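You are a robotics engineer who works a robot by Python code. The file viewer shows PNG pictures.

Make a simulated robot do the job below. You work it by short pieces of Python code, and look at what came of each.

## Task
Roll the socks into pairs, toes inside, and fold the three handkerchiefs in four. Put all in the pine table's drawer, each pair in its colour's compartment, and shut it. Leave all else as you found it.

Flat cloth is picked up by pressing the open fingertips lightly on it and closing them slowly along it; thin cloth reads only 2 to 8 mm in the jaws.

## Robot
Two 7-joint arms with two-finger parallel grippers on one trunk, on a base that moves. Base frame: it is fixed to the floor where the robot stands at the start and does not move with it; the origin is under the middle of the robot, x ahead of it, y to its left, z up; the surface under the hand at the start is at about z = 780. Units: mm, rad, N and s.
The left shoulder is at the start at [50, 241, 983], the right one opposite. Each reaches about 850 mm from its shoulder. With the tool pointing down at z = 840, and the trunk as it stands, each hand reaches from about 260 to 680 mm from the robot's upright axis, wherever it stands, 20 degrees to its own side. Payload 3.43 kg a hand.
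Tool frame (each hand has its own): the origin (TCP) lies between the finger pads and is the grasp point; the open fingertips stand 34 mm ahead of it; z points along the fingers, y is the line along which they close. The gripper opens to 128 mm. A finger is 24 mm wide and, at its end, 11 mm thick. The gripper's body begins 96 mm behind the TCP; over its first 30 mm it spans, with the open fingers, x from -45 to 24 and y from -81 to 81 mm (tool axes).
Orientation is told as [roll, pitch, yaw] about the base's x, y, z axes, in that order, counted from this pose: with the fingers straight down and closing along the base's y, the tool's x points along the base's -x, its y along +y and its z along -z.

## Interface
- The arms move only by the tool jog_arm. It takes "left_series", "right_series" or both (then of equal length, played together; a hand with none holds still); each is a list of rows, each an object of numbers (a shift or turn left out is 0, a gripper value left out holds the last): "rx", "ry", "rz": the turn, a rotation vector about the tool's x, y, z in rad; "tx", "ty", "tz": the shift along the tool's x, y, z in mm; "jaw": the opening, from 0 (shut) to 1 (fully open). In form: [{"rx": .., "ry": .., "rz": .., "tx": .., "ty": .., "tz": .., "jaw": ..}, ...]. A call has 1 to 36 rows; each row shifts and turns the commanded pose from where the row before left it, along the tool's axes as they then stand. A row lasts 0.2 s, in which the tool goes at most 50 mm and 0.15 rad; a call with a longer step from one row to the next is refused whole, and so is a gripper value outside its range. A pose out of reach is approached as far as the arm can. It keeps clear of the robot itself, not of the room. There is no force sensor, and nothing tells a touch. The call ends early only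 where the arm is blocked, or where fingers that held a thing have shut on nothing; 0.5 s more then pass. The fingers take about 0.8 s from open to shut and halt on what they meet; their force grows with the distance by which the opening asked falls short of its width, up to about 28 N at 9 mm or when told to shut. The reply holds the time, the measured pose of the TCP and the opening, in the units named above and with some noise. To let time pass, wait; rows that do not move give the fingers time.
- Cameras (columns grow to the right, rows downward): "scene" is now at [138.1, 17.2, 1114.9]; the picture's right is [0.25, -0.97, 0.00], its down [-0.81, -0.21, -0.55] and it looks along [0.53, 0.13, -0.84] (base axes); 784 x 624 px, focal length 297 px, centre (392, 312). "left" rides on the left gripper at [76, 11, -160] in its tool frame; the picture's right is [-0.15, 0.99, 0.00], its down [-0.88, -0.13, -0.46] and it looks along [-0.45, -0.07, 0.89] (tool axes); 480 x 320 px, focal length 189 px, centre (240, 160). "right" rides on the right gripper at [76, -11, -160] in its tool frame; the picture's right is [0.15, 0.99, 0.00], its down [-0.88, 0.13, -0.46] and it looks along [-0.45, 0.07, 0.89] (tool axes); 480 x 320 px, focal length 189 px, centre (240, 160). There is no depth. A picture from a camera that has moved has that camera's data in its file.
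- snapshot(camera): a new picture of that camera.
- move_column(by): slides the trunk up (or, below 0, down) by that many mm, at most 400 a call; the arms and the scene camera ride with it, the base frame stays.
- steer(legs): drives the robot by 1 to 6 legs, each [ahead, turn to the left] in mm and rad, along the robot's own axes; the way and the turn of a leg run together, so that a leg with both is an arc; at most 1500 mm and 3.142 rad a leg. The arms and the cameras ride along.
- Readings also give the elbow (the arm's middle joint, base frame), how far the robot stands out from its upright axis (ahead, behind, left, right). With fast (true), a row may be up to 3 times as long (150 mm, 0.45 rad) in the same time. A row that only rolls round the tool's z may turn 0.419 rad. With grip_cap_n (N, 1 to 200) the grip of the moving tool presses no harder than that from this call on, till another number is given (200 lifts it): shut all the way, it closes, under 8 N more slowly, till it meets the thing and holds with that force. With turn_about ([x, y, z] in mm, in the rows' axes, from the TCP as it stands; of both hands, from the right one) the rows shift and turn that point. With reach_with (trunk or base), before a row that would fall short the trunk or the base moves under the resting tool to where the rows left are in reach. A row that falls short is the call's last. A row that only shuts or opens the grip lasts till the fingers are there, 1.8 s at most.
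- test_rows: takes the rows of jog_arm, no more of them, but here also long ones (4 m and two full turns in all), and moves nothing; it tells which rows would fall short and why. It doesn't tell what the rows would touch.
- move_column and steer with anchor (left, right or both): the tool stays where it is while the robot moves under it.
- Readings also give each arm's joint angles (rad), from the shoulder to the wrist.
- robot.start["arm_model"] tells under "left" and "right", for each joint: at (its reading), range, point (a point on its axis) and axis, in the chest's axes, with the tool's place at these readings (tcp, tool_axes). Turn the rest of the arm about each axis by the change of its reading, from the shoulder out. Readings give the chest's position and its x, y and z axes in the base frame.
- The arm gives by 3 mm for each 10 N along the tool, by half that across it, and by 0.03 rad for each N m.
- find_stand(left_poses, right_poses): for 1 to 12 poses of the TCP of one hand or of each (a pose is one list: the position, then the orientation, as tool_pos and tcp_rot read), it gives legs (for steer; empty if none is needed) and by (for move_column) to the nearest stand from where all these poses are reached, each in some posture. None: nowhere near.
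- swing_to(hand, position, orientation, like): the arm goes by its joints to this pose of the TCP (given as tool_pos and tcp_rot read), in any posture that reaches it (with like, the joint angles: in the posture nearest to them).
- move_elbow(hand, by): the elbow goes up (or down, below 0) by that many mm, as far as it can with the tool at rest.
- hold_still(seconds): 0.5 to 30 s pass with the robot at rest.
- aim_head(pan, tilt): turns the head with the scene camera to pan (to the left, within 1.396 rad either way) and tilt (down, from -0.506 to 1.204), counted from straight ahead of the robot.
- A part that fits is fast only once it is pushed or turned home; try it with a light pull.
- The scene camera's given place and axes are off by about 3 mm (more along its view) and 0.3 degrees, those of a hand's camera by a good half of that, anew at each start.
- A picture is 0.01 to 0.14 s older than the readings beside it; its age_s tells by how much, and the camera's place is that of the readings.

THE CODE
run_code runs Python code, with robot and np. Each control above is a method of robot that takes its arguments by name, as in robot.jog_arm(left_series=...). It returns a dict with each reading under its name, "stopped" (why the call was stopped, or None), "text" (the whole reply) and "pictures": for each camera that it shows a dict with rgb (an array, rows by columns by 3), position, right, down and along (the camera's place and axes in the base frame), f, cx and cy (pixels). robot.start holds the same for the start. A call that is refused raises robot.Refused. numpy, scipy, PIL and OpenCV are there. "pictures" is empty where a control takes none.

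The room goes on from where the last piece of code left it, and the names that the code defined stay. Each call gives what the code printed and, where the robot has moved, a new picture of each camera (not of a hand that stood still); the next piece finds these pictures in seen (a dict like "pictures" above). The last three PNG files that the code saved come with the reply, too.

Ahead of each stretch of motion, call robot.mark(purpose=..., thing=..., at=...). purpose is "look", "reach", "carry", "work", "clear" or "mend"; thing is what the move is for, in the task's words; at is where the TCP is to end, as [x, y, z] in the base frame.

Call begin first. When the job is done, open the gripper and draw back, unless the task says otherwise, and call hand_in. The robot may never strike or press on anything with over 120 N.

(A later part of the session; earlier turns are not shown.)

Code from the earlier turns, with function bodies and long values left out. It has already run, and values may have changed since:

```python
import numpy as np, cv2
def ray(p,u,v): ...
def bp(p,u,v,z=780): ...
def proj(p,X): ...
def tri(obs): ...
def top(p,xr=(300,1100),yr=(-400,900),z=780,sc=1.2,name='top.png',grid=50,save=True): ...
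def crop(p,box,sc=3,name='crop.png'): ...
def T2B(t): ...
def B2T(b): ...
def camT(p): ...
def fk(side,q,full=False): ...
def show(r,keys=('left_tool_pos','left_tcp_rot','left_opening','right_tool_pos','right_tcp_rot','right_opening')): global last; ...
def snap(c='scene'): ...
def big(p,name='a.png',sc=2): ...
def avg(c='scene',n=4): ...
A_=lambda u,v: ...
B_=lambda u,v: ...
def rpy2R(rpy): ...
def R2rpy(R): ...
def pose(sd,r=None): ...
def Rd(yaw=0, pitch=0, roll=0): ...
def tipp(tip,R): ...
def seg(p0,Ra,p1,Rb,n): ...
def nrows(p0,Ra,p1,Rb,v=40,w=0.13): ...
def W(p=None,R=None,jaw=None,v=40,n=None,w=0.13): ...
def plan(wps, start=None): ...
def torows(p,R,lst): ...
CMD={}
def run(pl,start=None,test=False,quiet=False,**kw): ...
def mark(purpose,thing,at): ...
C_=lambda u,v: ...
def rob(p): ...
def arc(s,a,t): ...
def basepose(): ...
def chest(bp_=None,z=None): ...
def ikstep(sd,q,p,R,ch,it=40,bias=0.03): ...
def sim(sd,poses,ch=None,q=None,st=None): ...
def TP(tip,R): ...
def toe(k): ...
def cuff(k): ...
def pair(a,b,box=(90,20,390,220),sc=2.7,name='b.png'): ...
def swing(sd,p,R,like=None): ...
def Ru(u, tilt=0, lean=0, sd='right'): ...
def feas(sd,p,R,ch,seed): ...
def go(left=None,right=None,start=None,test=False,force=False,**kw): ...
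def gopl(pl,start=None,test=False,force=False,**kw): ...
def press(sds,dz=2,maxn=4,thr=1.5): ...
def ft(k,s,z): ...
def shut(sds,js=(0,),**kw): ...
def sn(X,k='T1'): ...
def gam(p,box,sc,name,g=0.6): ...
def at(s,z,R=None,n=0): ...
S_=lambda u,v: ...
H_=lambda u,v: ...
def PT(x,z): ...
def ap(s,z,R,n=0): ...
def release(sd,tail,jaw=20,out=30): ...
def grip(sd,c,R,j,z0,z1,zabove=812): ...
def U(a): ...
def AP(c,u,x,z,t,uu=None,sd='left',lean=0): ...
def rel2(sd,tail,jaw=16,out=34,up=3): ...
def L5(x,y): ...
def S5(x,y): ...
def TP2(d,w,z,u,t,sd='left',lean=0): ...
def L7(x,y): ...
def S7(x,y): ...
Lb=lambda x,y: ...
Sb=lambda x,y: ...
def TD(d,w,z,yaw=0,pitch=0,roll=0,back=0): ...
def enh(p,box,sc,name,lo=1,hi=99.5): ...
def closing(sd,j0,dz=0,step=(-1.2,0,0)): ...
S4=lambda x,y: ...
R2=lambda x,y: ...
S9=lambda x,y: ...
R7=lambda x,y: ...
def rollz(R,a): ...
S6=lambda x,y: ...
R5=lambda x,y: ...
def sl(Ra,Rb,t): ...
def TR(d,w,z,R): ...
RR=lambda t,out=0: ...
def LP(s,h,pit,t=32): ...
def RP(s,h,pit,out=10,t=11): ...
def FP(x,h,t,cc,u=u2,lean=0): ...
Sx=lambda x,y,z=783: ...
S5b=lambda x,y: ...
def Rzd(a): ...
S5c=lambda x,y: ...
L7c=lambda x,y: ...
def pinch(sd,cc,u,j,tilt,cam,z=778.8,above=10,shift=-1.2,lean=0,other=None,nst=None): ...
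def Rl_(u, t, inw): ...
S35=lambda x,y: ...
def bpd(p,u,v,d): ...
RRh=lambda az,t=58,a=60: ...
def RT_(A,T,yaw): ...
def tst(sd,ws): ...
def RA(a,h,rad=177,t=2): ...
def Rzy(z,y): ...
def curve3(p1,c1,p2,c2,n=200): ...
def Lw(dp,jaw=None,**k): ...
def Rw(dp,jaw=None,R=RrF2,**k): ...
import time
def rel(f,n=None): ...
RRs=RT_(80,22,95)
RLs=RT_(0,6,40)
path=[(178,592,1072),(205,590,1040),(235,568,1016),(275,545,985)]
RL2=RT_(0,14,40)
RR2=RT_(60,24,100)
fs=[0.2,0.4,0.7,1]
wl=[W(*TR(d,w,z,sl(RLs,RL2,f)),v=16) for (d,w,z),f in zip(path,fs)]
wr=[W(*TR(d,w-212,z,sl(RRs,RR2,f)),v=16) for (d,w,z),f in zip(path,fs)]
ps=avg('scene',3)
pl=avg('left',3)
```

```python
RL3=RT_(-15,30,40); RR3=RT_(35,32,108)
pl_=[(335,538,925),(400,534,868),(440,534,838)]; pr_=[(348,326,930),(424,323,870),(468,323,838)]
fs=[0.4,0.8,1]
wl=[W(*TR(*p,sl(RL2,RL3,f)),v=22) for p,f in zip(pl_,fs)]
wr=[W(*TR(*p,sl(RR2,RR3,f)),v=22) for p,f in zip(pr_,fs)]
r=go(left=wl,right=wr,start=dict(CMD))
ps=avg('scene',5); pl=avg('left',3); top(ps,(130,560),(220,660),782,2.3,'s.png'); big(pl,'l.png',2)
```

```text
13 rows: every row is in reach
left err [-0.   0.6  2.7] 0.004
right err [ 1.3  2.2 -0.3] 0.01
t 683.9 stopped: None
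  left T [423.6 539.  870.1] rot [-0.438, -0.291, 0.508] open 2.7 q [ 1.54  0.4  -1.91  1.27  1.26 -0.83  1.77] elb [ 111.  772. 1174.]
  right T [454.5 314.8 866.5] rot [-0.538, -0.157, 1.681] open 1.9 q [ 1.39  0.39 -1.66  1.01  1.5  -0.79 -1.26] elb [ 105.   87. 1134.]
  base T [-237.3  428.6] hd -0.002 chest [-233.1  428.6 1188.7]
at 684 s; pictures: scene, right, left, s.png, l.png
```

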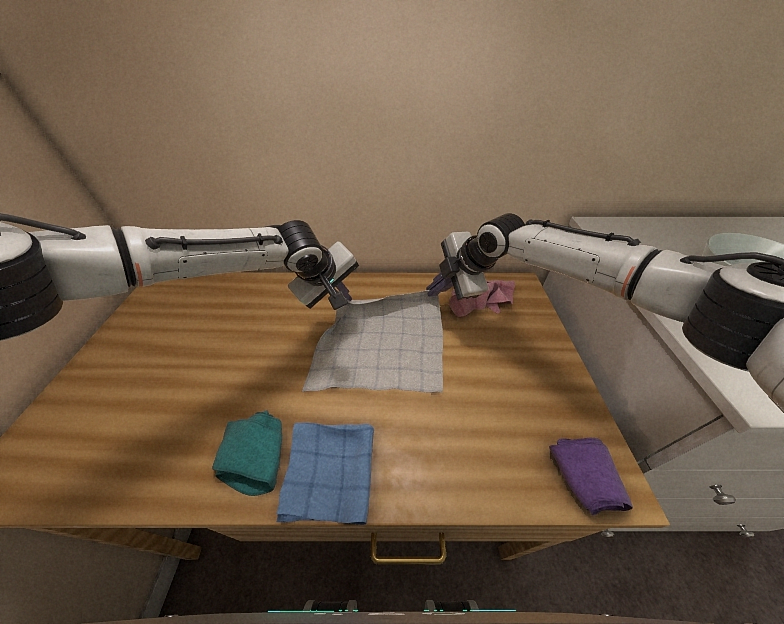

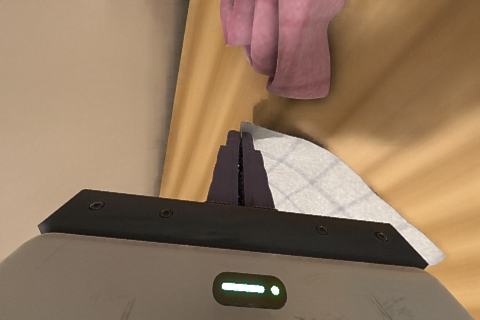

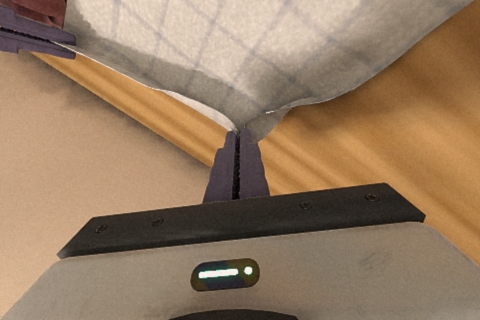

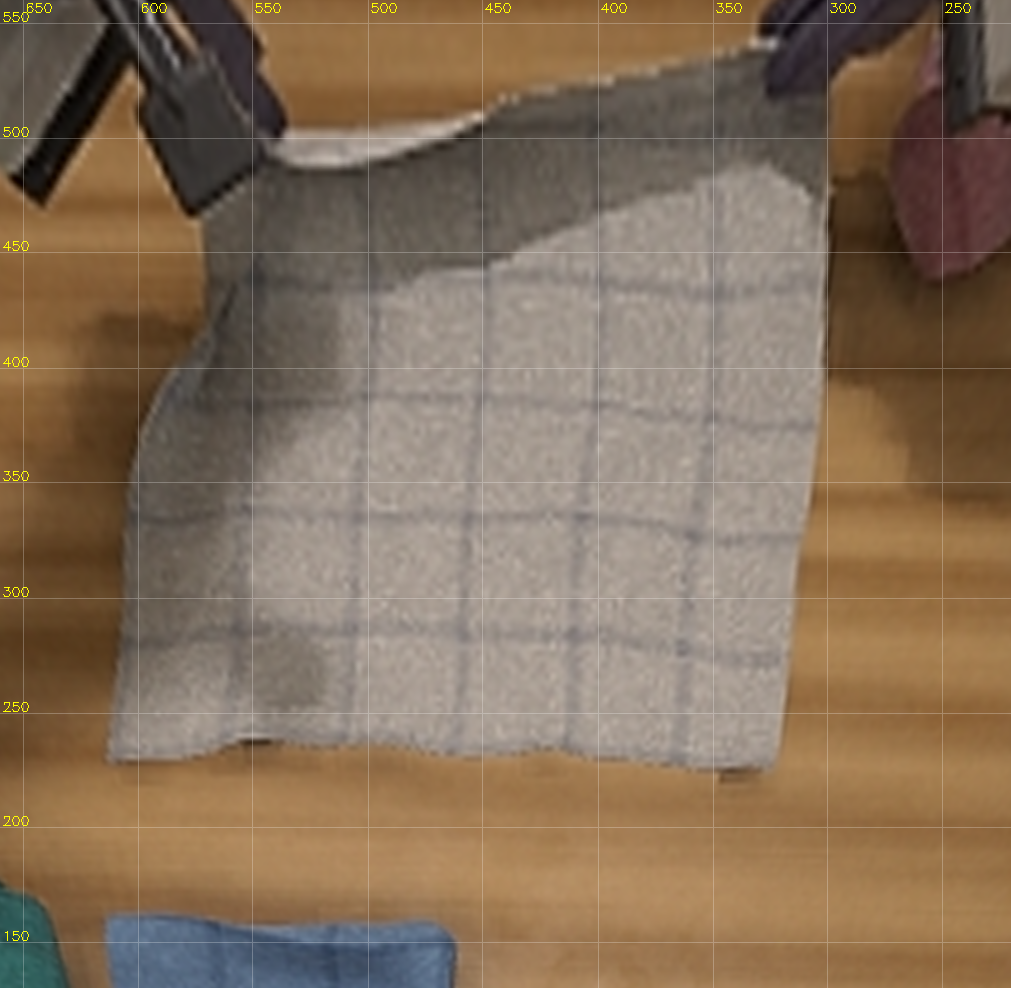

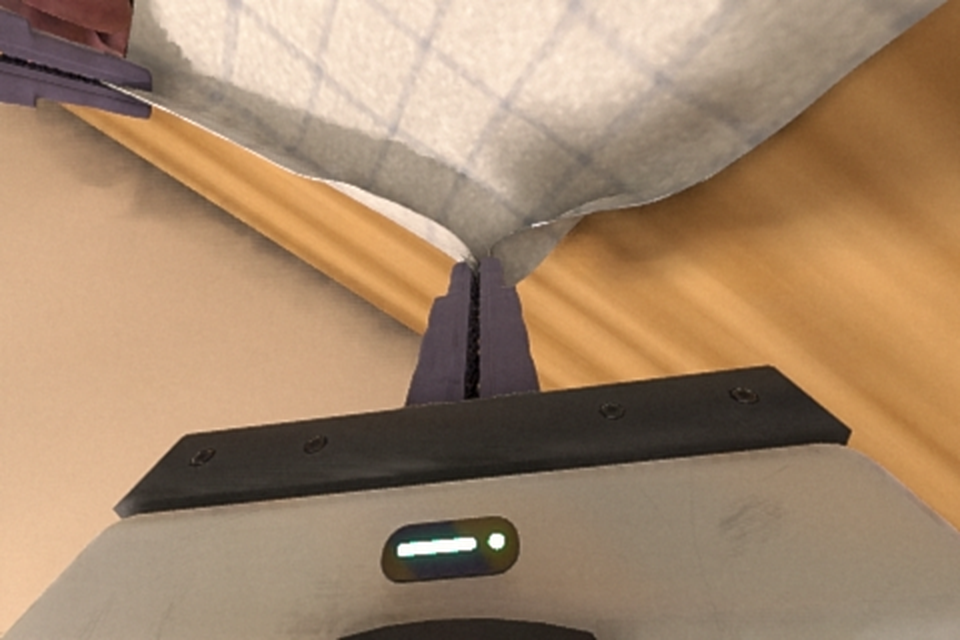

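```python
RL4=RT_(-45,40,42); RR4=RT_(32,43,118)
pl_=[(420,536,857),(383,541,874),(335,546,862),(292,550,828)]; pr_=[(440,325,864),(385,331,890),(325,336,872),(272,340,826)]
fs=[0.2,0.5,0.8,1]
wl=[W(*TR(*p,sl(RL3,RL4,f)),v=20) for p,f in zip(pl_,fs)]
wr=[W(*TR(*p,sl(RR3,RR4,f)),v=20) for p,f in zip(pr_,fs)]
mark('work','white handkerchief',(255,567,826))
r=go(left=wl,right=wr,start=dict(CMD))
ps=avg('scene',5); pl=avg('left',3); pr=avg('right',3); top(ps,(160,460),(250,670),782,2.4,'s.png'); big(pl,'l.png',2); big(pr,'r.png',2)
```

```text
14 rows: every row is in reach
left err [-0.1  0.2  3. ] 0.008
right err [ 1.4  1.  -0.6] 0.006
t 687.2 stopped: None
  left T [276.5 565.7 857. ] rot [-0.691, -0.033, 0.494] open 2.7 q [ 1.44  0.92 -1.9   1.92  0.98 -0.55  2.04] elb [  19.  905. 1154.]
  right T [253.7 328.7 850.3] rot [-0.75, -0.054, 1.822] open 1.9 q [ 1.24  0.83 -1.77  2.06  0.47 -0.82 -0.39] elb [  25.  -29. 1112.]
  base T [-237.3  428.6] hd -0.002 chest [-233.   428.5 1188.1]
at 687 s; pictures: scene, right, left, s.png, l.png, r.png
```

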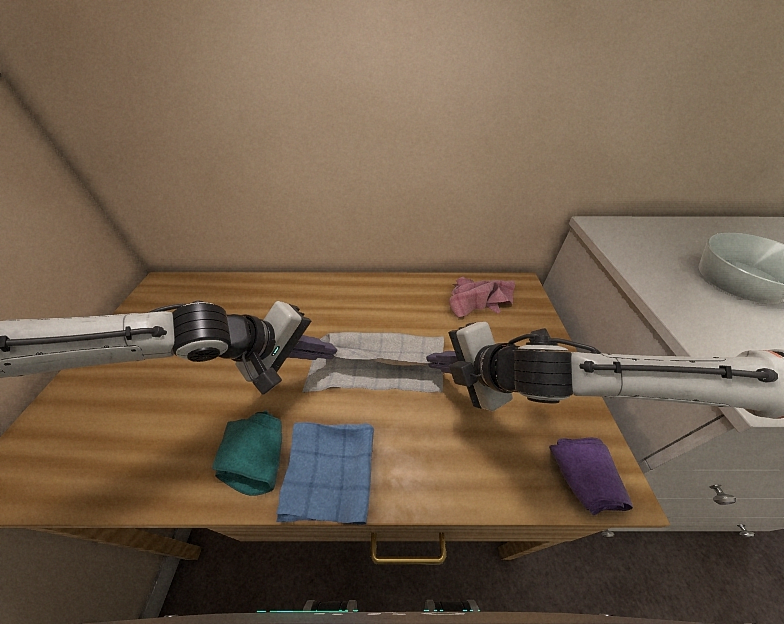

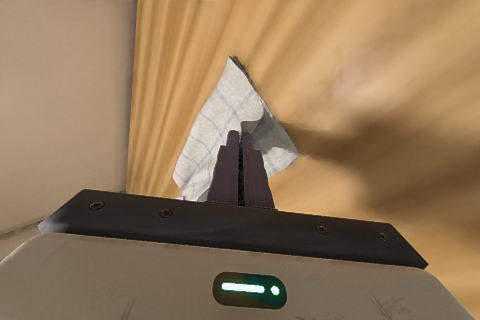

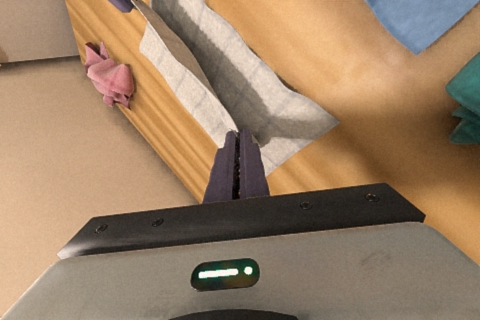

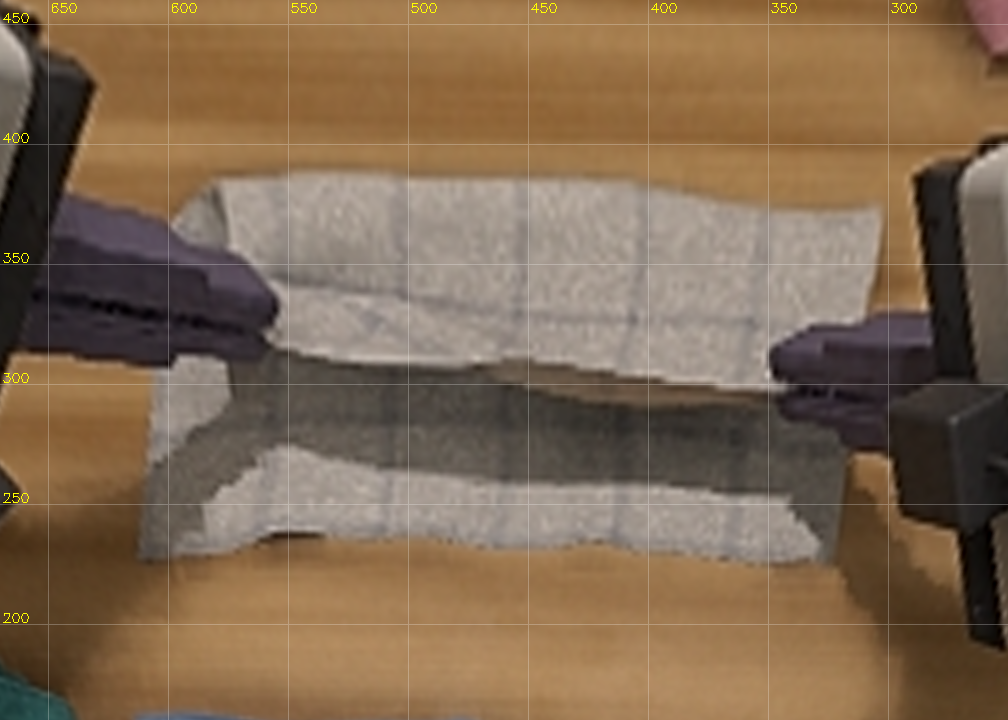

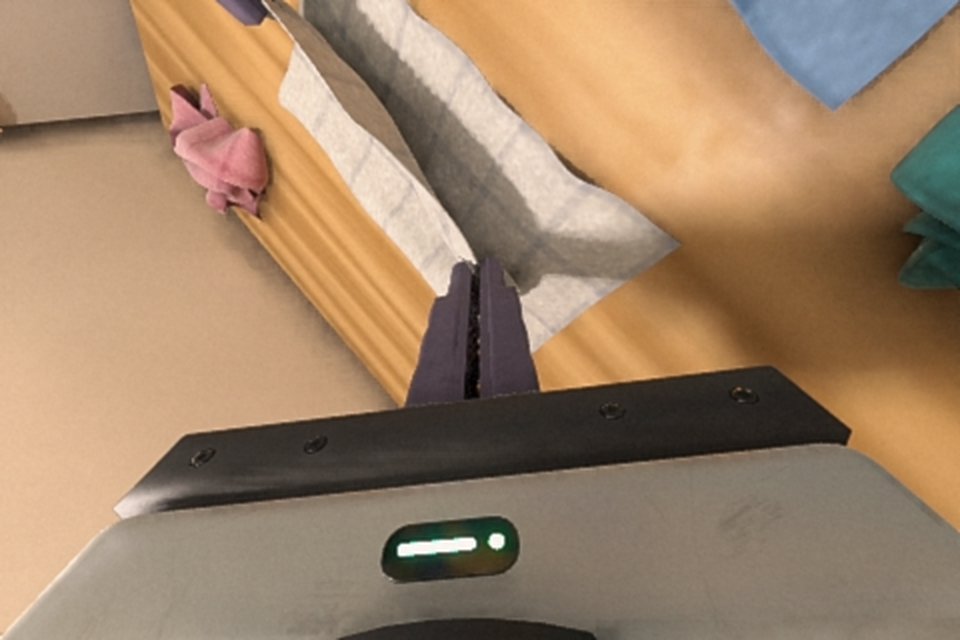

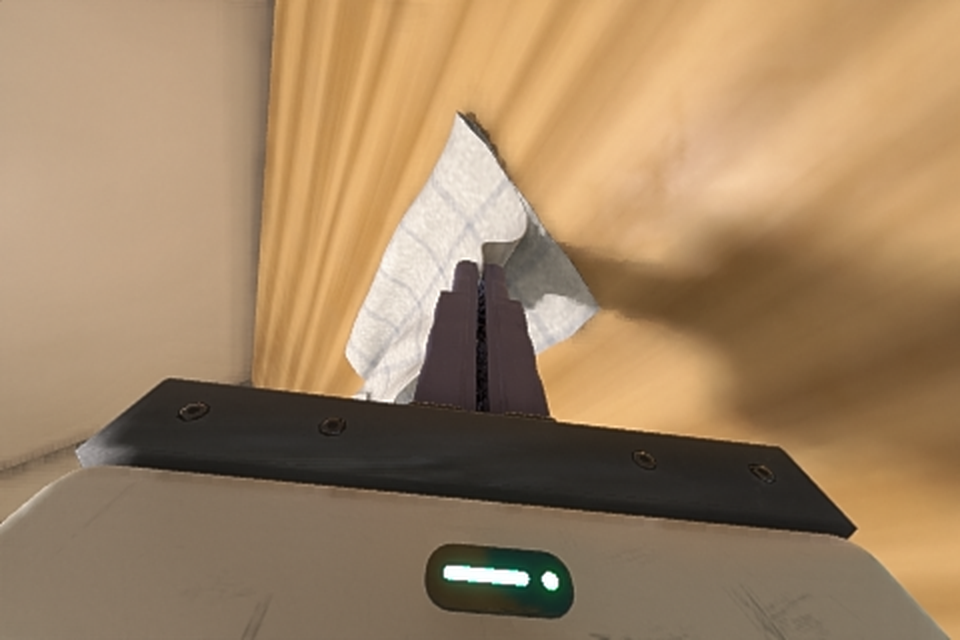

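```python
RL5=RT_(-62,54,28)
wl=[W(*TR(276,552,812,sl(RL4,RL5,0.6)),v=12),W(*TR(266,553,797,RL5),v=10)]
wr=[W(*TR(256,342,808,RR4),v=12),W(*TR(247,343,795,RR4),v=10)]
r=go(left=wl,right=wr,start=dict(CMD))
y=RL5[:,1]*np.sign(RL5[2,1]); p0=np.array([266,553,797.]); e=np.r_[U(104),0]
def Lw(dp,jaw=None,**k): return W(tipp(p0+np.array(dp),RL5),RL5,jaw=jaw,**k)
ws=[Lw(y*2,jaw=14,n=1),Lw(y*7,jaw=28,n=1),Lw(y*12+e*1,n=1),Lw(y*12+e*5,n=1),Lw(y*12+e*80,n=7),Lw(y*12+e*95+[0,0,25],n=2)]
mark('clear','white handkerchief',(235,665,850))
r=go(left=ws,start=dict(CMD))
ps=avg('scene',5); pl=avg('left',4); top(ps,(160,460),(250,670),782,2.4,'s.png'); big(pl,'l.png',2)
```

```text
6 rows: every row is in reach
left err [0.  0.4 2.7] 0.007
right err [ 1.1  1.2 -0.7] 0.008
t 689.0 stopped: None
  left T [253.1 577.7 819.7] rot [-0.942, 0.007, 0.232] open 2.7 q [ 1.04  1.04 -1.65  1.75  2.07 -0.29  0.55] elb [ -31.  927. 1099.]
  right T [228.4 331.9 819.2] rot [-0.757, -0.051, 1.822] open 1.9 q [ 1.13  0.83 -1.78  2.08  0.3  -0.84 -0.32] elb [  15.  -29. 1088.]
  base T [-237.3  428.6] hd -0.002 chest [-233.   428.6 1188. ]
13 rows: every row is in reach
left err [-0.2  0.7  2.8] 0.004
t 692.1 stopped: None
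  left T [233.3 663.9 854.5] rot [-0.946, -0.002, 0.234] open 27.7 q [ 0.88  1.28 -1.4   1.79  2.3  -0.48  0.27] elb [ -96.  960. 1123.]
  right T [228.8 331.5 819.3] rot [-0.756, -0.051, 1.822] open 1.9 q [ 1.13  0.83 -1.78  2.08  0.3  -0.84 -0.32] elb [  15.  -29. 1088.]
  base T [-237.3  428.6] hd -0.002 chest [-232.9  428.7 1188. ]
at 692 s; pictures: scene, right, left, s.png, l.png
```

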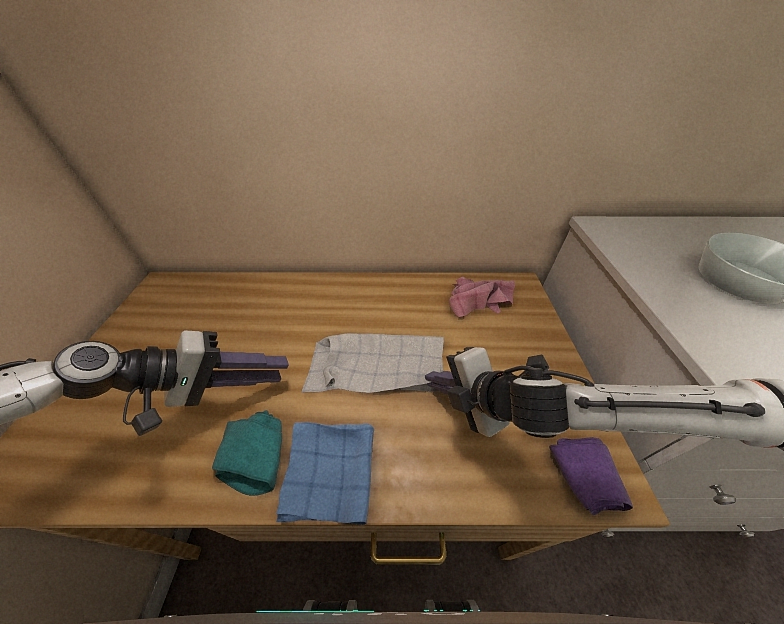

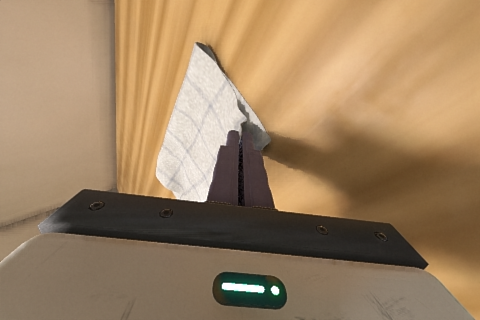

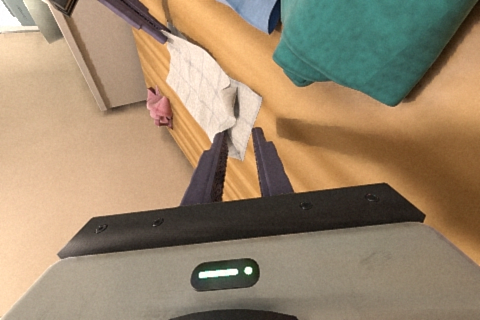

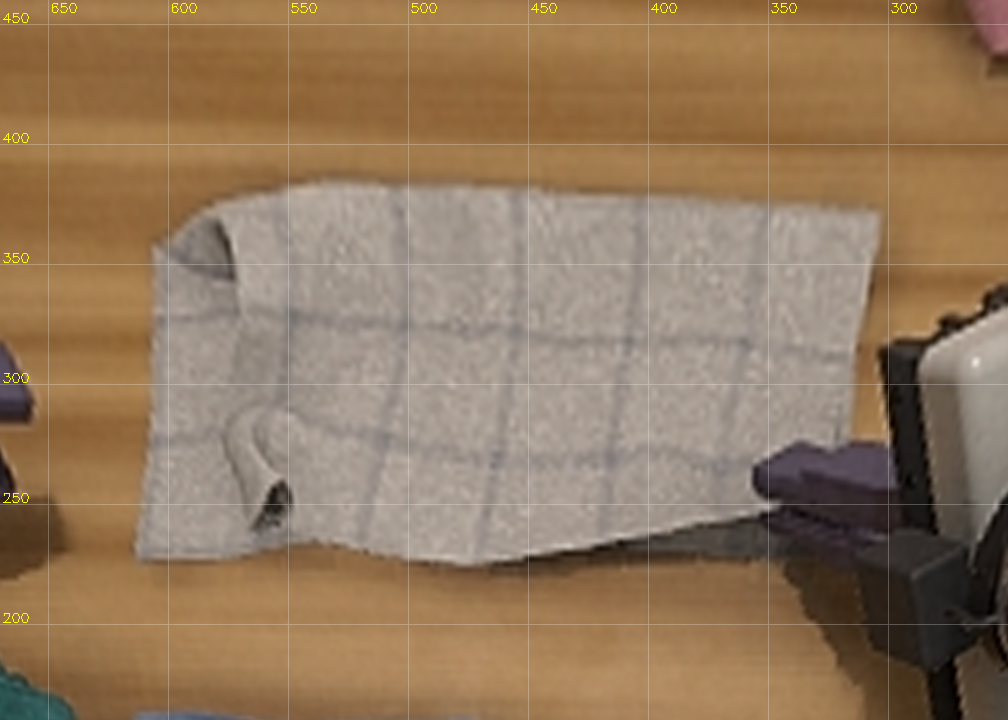

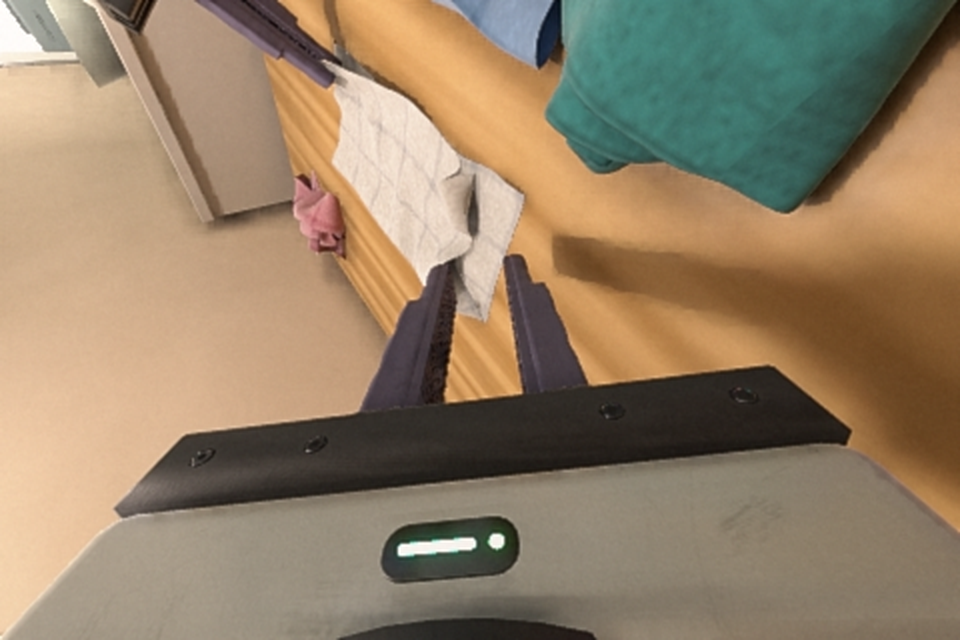

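```python
ps=avg('scene',10); pl=avg('left',8)
enh(ps,(295,325,365,400),13,'s.png'); enh(pl,(195,60,275,170),9,'l.png')
```

```text
at 692 s; pictures: s.png, l.png
```

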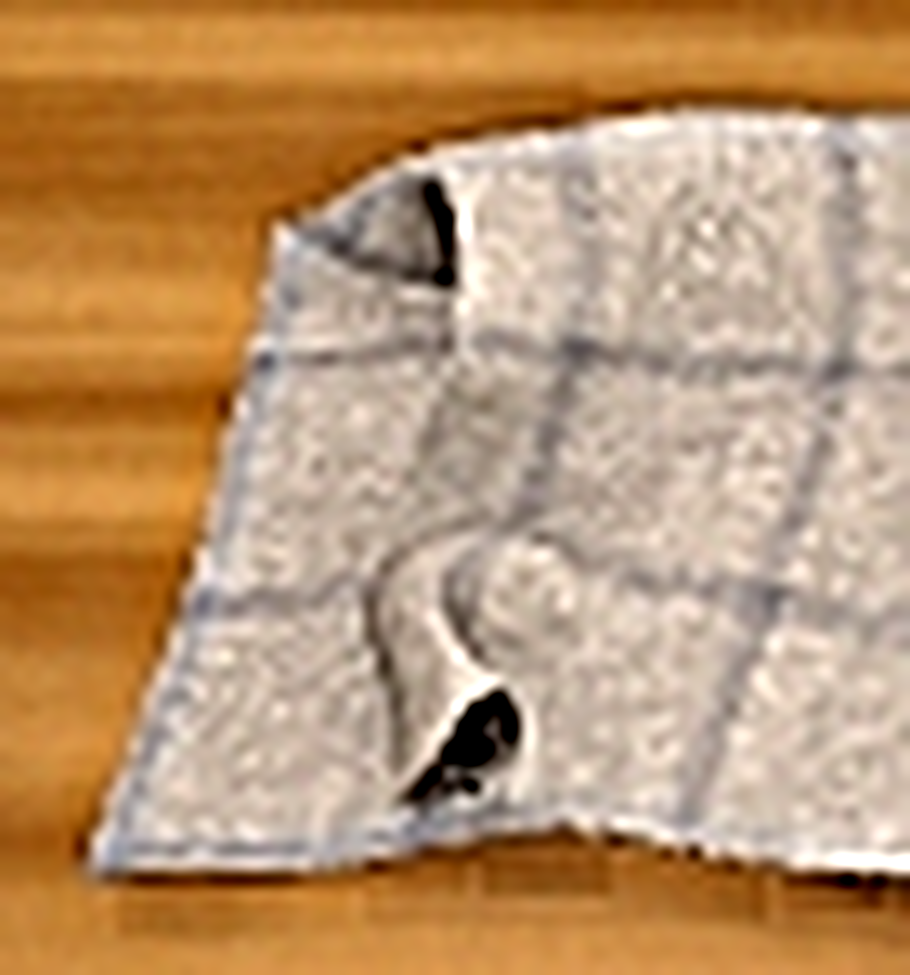

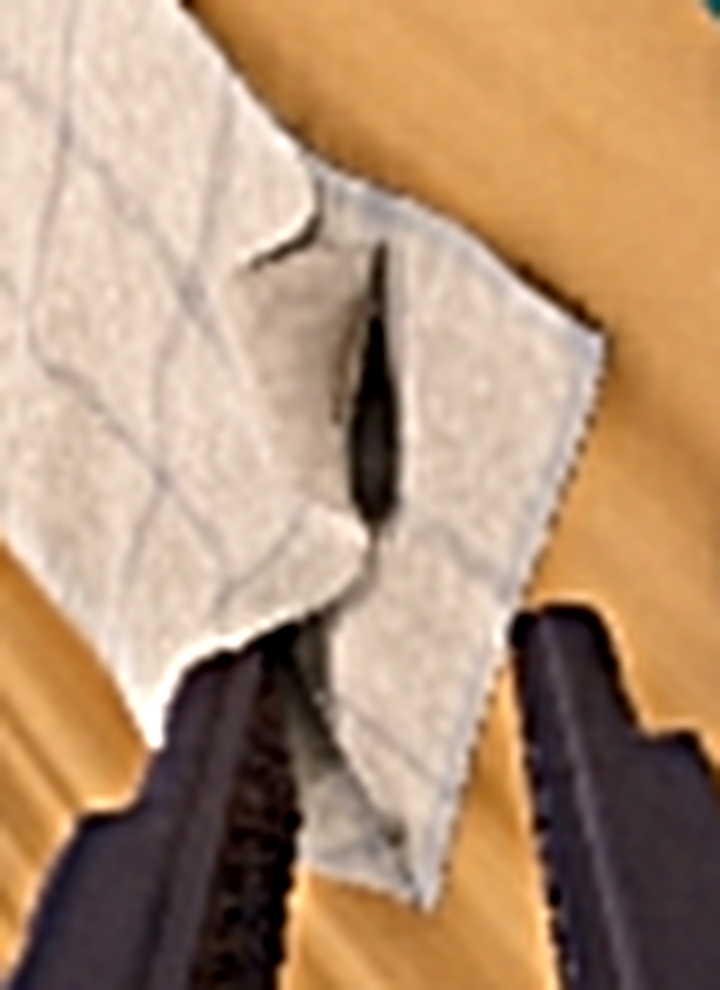

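```python
S=lambda x,y:(ps,295+x/13-.5,325+y/13-.5); Lc=lambda x,y:(pl,195+x/9-.5,60+y/9-.5)
print('roof',tri([S(503,683),Lc(243,262)]))
print('tip',tri([S(398,803),Lc(385,240)]))
print('rfoot',tri([S(528,770),Lc(318,215)]))
print('wall end',tri([S(372,590),Lc(370,545)]))
print('NL',tri([S(95,872),Lc(603,335)]))
print('FL',tri([S(280,228),Lc(430,912)]))
```

```text
roof (array([245.71836785, 547.02006384, 801.16866374]), [array([0.2, 1.5]), array([-0.9,  2.1])])
tip (array([234.18048138, 564.41585843, 787.31316245]), [array([0.1, 0.8]), array([-0.5,  1.2])])
rfoot (array([240.86211783, 544.84713928, 785.53154547]), [array([0.1, 0.9]), array([-0.6,  1.2])])
wall end (array([277.48302451, 575.86700084, 789.3098385 ]), [array([-0.3, -1.2]), array([ 0.7, -1.6])])
NL (array([223.24538733, 610.5747908 , 786.01887849]), [array([0.1, 0.7]), array([-0.6,  1.1])])
FL (array([352.34603166, 603.59367241, 785.09573106]), [array([0.3, 0.6]), array([-0.3,  0.9])])
at 692 s; pictures: none, as the robot has not moved
```

```python
Rv=Ru(-78,6,0,'left')
mark('mend','white handkerchief',(250,556,820))
c=np.array([249,555.5])
ws=[W(*TR(247,590,838,sl(RL5,Rv,0.6)),jaw=36,v=25),W(*TR(*c,815,Rv),v=20),W(*TR(*c,783.5,Rv),v=9),W(*TR(c[0],c[1]+1.3,783.3,Rv),jaw=22,n=1),W(*TR(c[0],c[1]+2.6,783.0,Rv),jaw=10,n=1),W(*TR(c[0],c[1]+3.9,783.0,Rv),jaw=0,n=1),W(*TR(c[0],c[1]+3.9,783.0,Rv),jaw=0,n=1)]
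r=go(left=ws,start=dict(CMD))
pl=avg('left',4); enh(pl,(170,50,320,190),6,'l.png')
```

```text
16 rows: every row is in reach
left err [ 0.1 -2.4  3.9] 0.008
t 695.7 stopped: None
  left T [248.4 560.5 820.7] rot [-0.112, 0.003, -0.047] open 2.4 q [ 1.42  0.59 -1.78  1.6   1.47 -1.18  1.24] elb [  83.  824. 1143.]
  right T [228.5 333.5 819.5] rot [-0.757, -0.054, 1.834] open 1.9 q [ 1.13  0.83 -1.78  2.08  0.31 -0.82 -0.33] elb [  16.  -29. 1089.]
  base T [-237.3  428.6] hd -0.002 chest [-233.   428.6 1187.9]
at 696 s; pictures: scene, left, l.png
```

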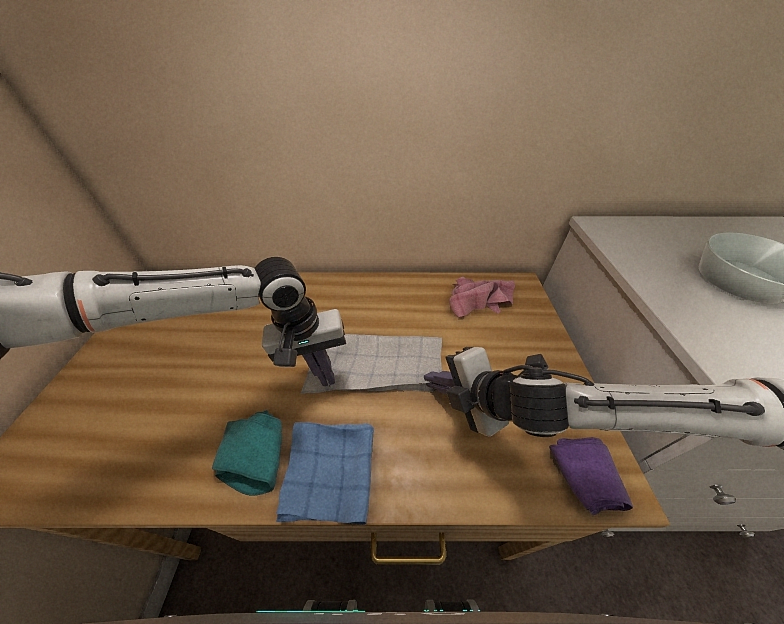

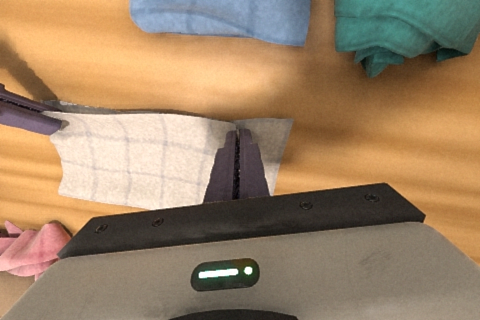

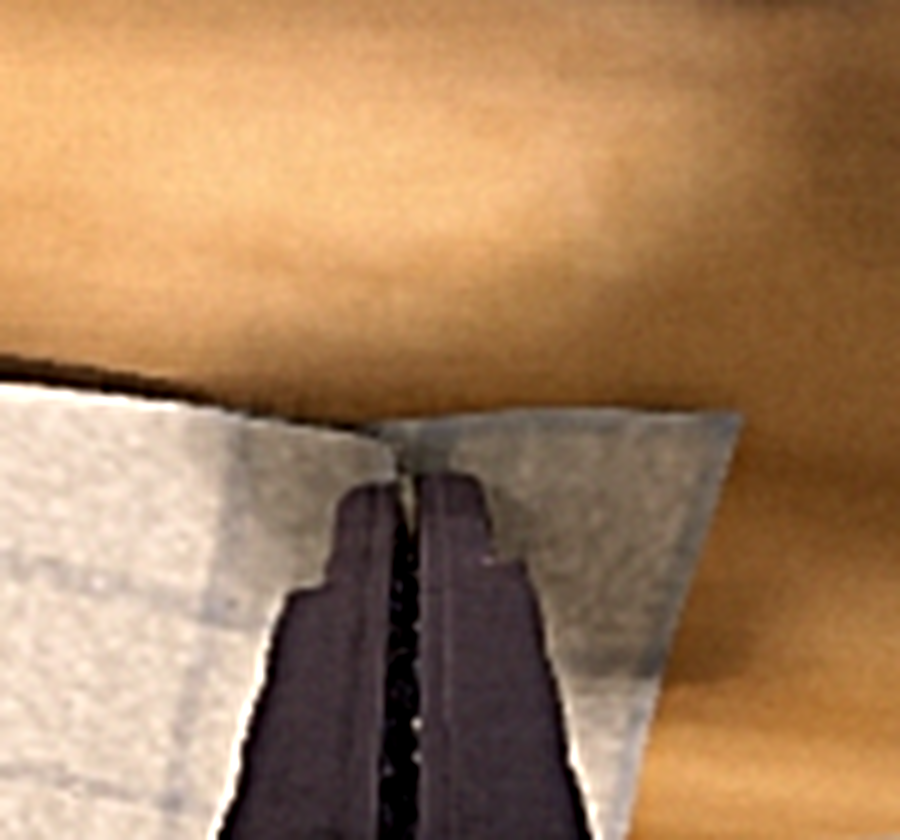

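```python
wl=[W(*TR(252,562,805,Rv),v=12),W(*TR(262,590,838,Rv),v=16),W(*TR(262,602,842,Rv),v=12)]
wr=[W(*TR(248,354,800,RR4)),W(*TR(252,385,822,RR4)),W(*TR(252,396,826,RR4))]
r=go(left=wl,right=wr,start=dict(CMD))
ps=avg('scene',6); pl=avg('left',4); enh(ps,(270,310,370,400),9,'s.png'); enh(pl,(170,50,320,190),6,'l.png')
```

```text
7 rows: every row is in reach
left err [ 0.2 -0.4  2.7] 0.003
right err [ 1.1  0.8 -0.4] 0.01
t 697.6 stopped: None
  left T [261.4 605.1 878.5] rot [-0.103, 0.003, -0.047] open 2.4 q [ 1.52  0.7  -1.74  1.63  1.57 -1.28  1.14] elb [  67.  854. 1173.]
  right T [233.4 384.6 850.5] rot [-0.756, -0.049, 1.829] open 1.9 q [ 1.2   0.67 -1.75  2.08  0.39 -0.97 -0.3 ] elb [  51.    9. 1092.]
  base T [-237.3  428.6] hd -0.002 chest [-233.   428.6 1188.3]
at 698 s; pictures: scene, right, left, s.png, l.png
```

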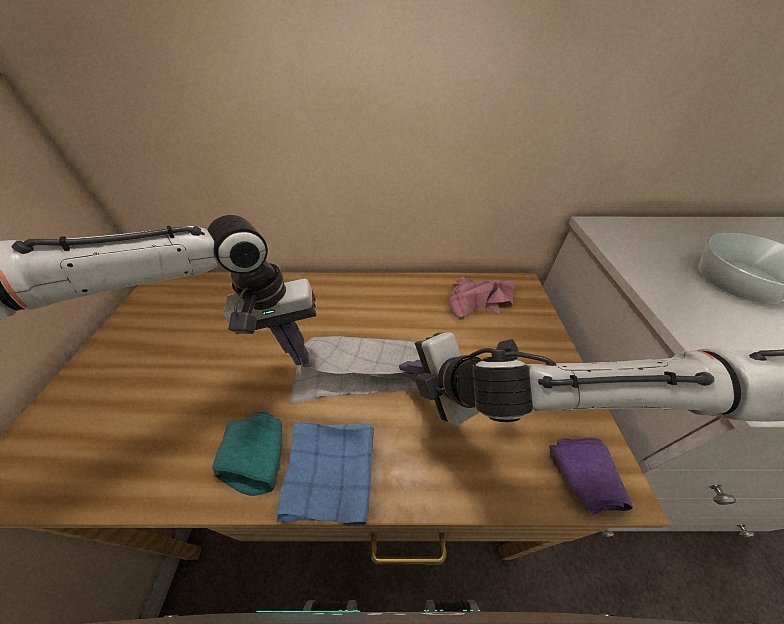

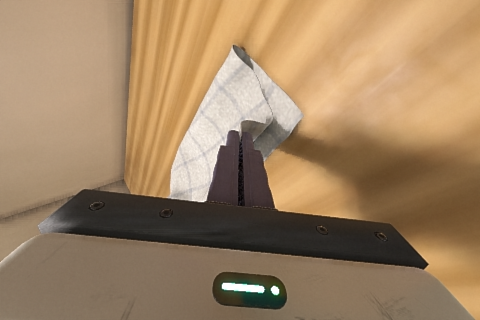

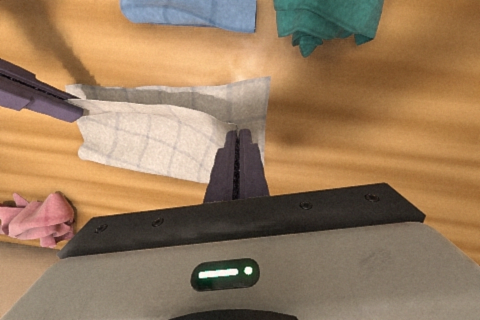

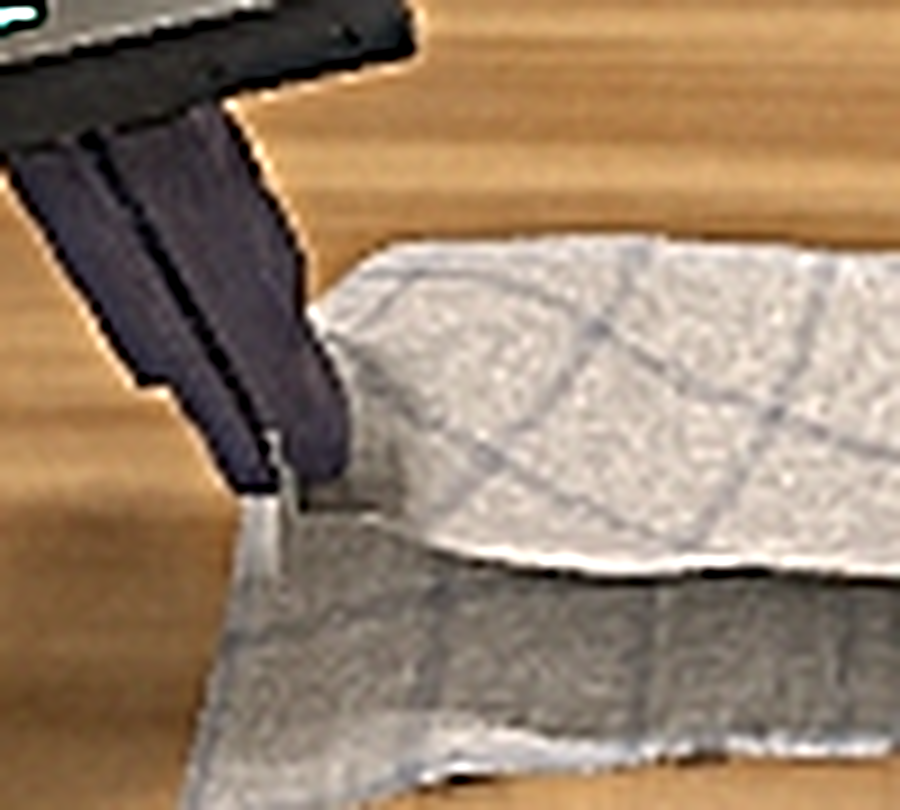

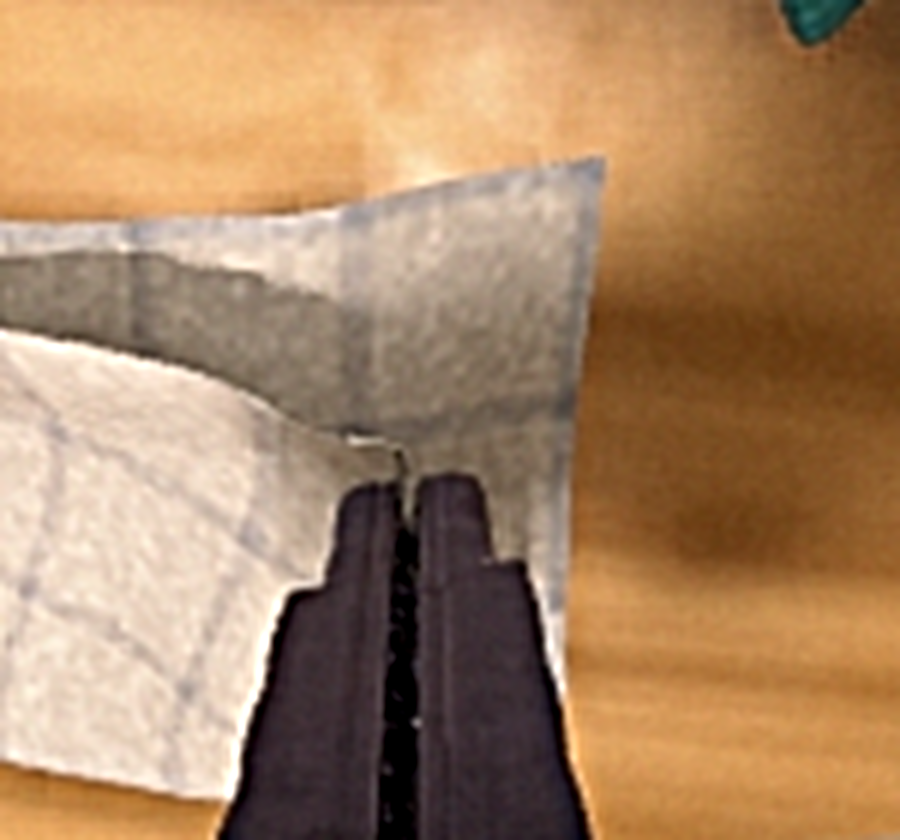

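```python
pr=avg('right',3)
NL=bp(pl,170+605/6-.5,50+157/6-.5,783); NR=bp(pr,302.5,120,783); print(NL,NR,bp(pl,66,86.5,783))
enh(pr,(200,30,330,170),6,'r.png')
```

```text
[198.49420441 629.51369026 783.        ] [229.70431077 348.15413483 783.        ] [232.03187744 350.90109131 783.        ]
at 698 s; pictures: r.png
```

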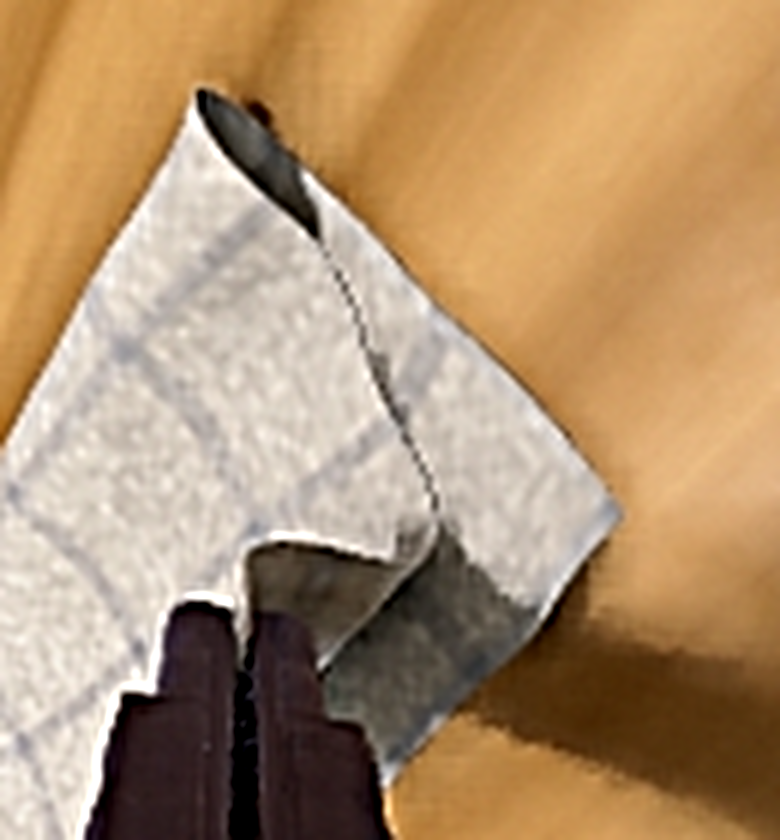

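```python
RR5=RT_(38,43,124)
wl=[W(*TR(234,609,812,Rv),v=12),W(*TR(226,602,797,Rv),v=8),W(*TR(218,578,785,Ru(-80,12,0,'left')),v=9)]
wr=[W(*TR(252,403,812,RR4)),W(*TR(251,396,802,RR5)),W(*TR(249,372,794,RR5))]
r=go(left=wl,right=wr,start=dict(CMD))
ps=avg('scene',6); pl=avg('left',4); enh(ps,(270,310,370,410),9,'s.png'); enh(pl,(170,50,320,190),6,'l.png')
```

```text
10 rows: every row is in reach
left err [-0.3  0.   2.2] 0.003
right err [ 1.1  1.2 -0.2] 0.009
t 700.7 stopped: None
  left T [216.4 585.  820.5] rot [-0.211, 0.002, -0.08] open 2.4 q [ 1.38  0.78 -1.76  1.78  1.44 -1.09  1.19] elb [  48.  872. 1140.]
  right T [231.9 358.9 818.7] rot [-0.754, -0.051, 1.934] open 1.9 q [ 1.17  0.77 -1.81  2.02  0.37 -0.76 -0.41] elb [  31.  -15. 1092.]
  base T [-237.3  428.6] hd -0.002 chest [-233.   428.6 1188.3]
at 701 s; pictures: scene, right, left, s.png, l.png
```

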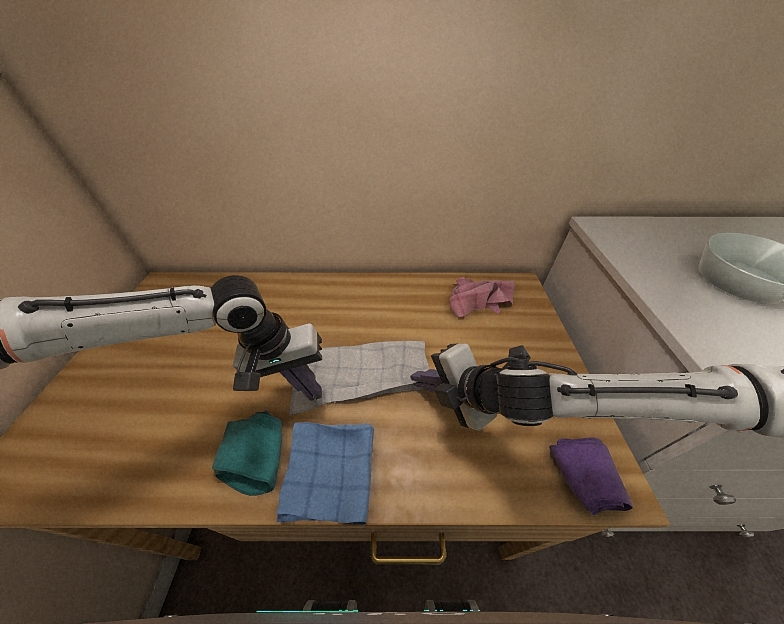

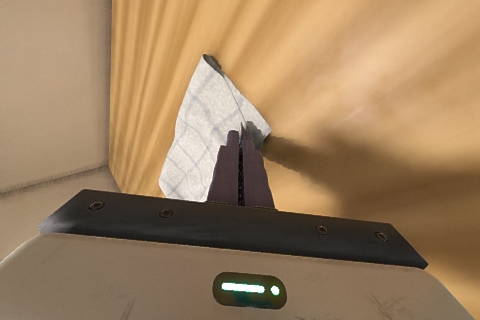

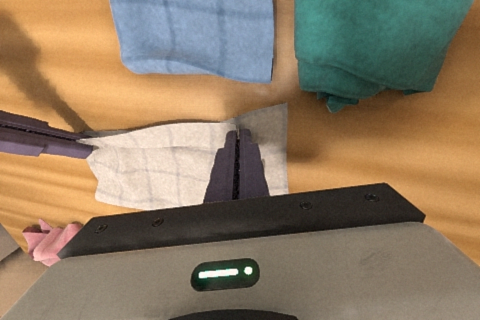

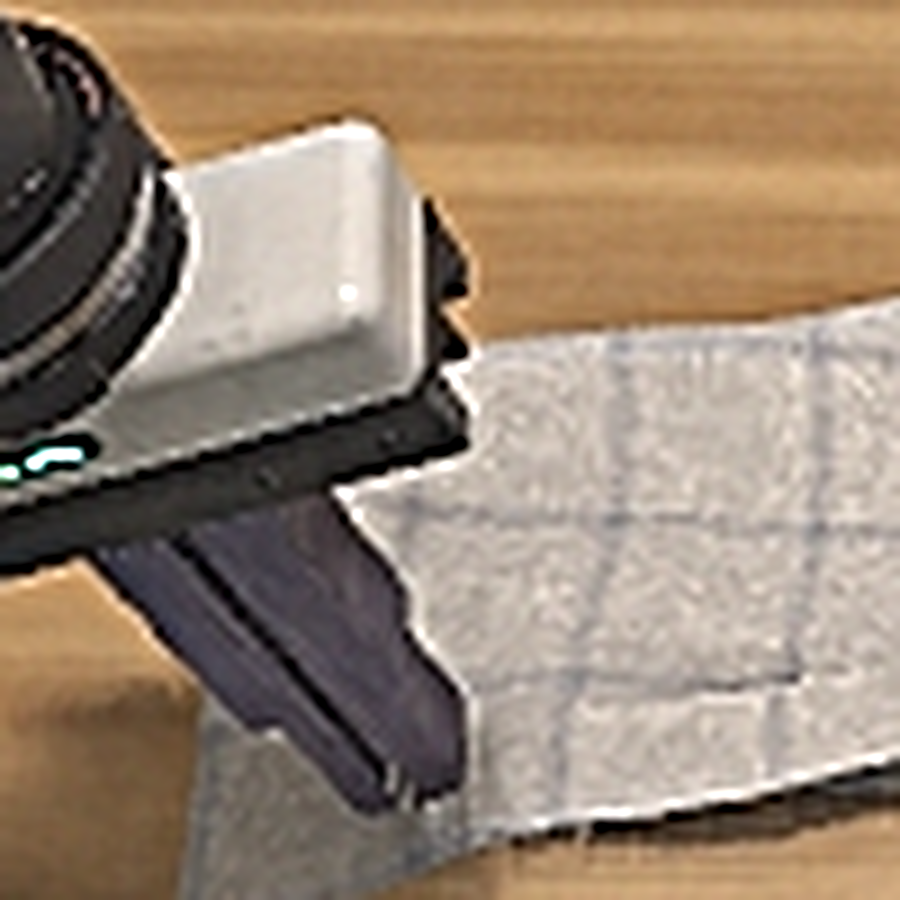

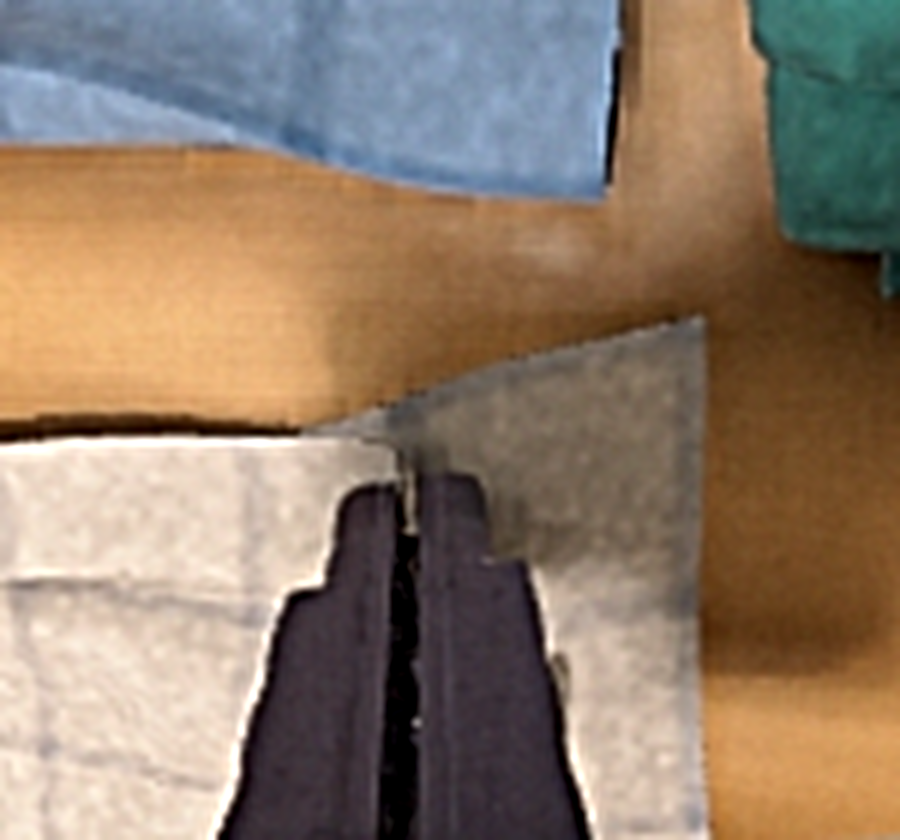

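```python
Rw_=Ru(-80,12,0,'left')
ws=[W(*TR(217,583,787,Rw_),jaw=16,n=1),W(*TR(216,591,789,Rw_),jaw=34,n=1),W(*TR(215,595,791,Rw_),n=1),W(*TR(215,598,795,Rw_),n=1),W(*TR(215,612,835,Rw_),v=15),W(*TR(215,650,850,Ru(-80,30,0,'left')),v=25)]
r=go(left=ws,start=dict(CMD))
ps=avg('scene',8); pl=avg('left',6); enh(ps,(275,330,365,425),10,'s.png'); enh(pl,(150,50,300,190),6,'l.png')
```

```text
10 rows: every row is in reach
left err [-0.7  0.5  2.1] 0.002
t 703.3 stopped: None
  left T [211.3 667.3 881.5] rot [-0.525, -0.002, -0.082] open 34.3 q [ 1.34  1.19 -1.62  1.83  1.83 -0.97  0.67] elb [ -50.  950. 1157.]
  right T [232.  358.4 818.7] rot [-0.754, -0.051, 1.932] open 1.9 q [ 1.17  0.77 -1.81  2.02  0.37 -0.76 -0.41] elb [  31.  -15. 1093.]
  base T [-237.3  428.6] hd -0.002 chest [-233.   428.5 1189. ]
at 703 s; pictures: scene, left, s.png, l.png
```

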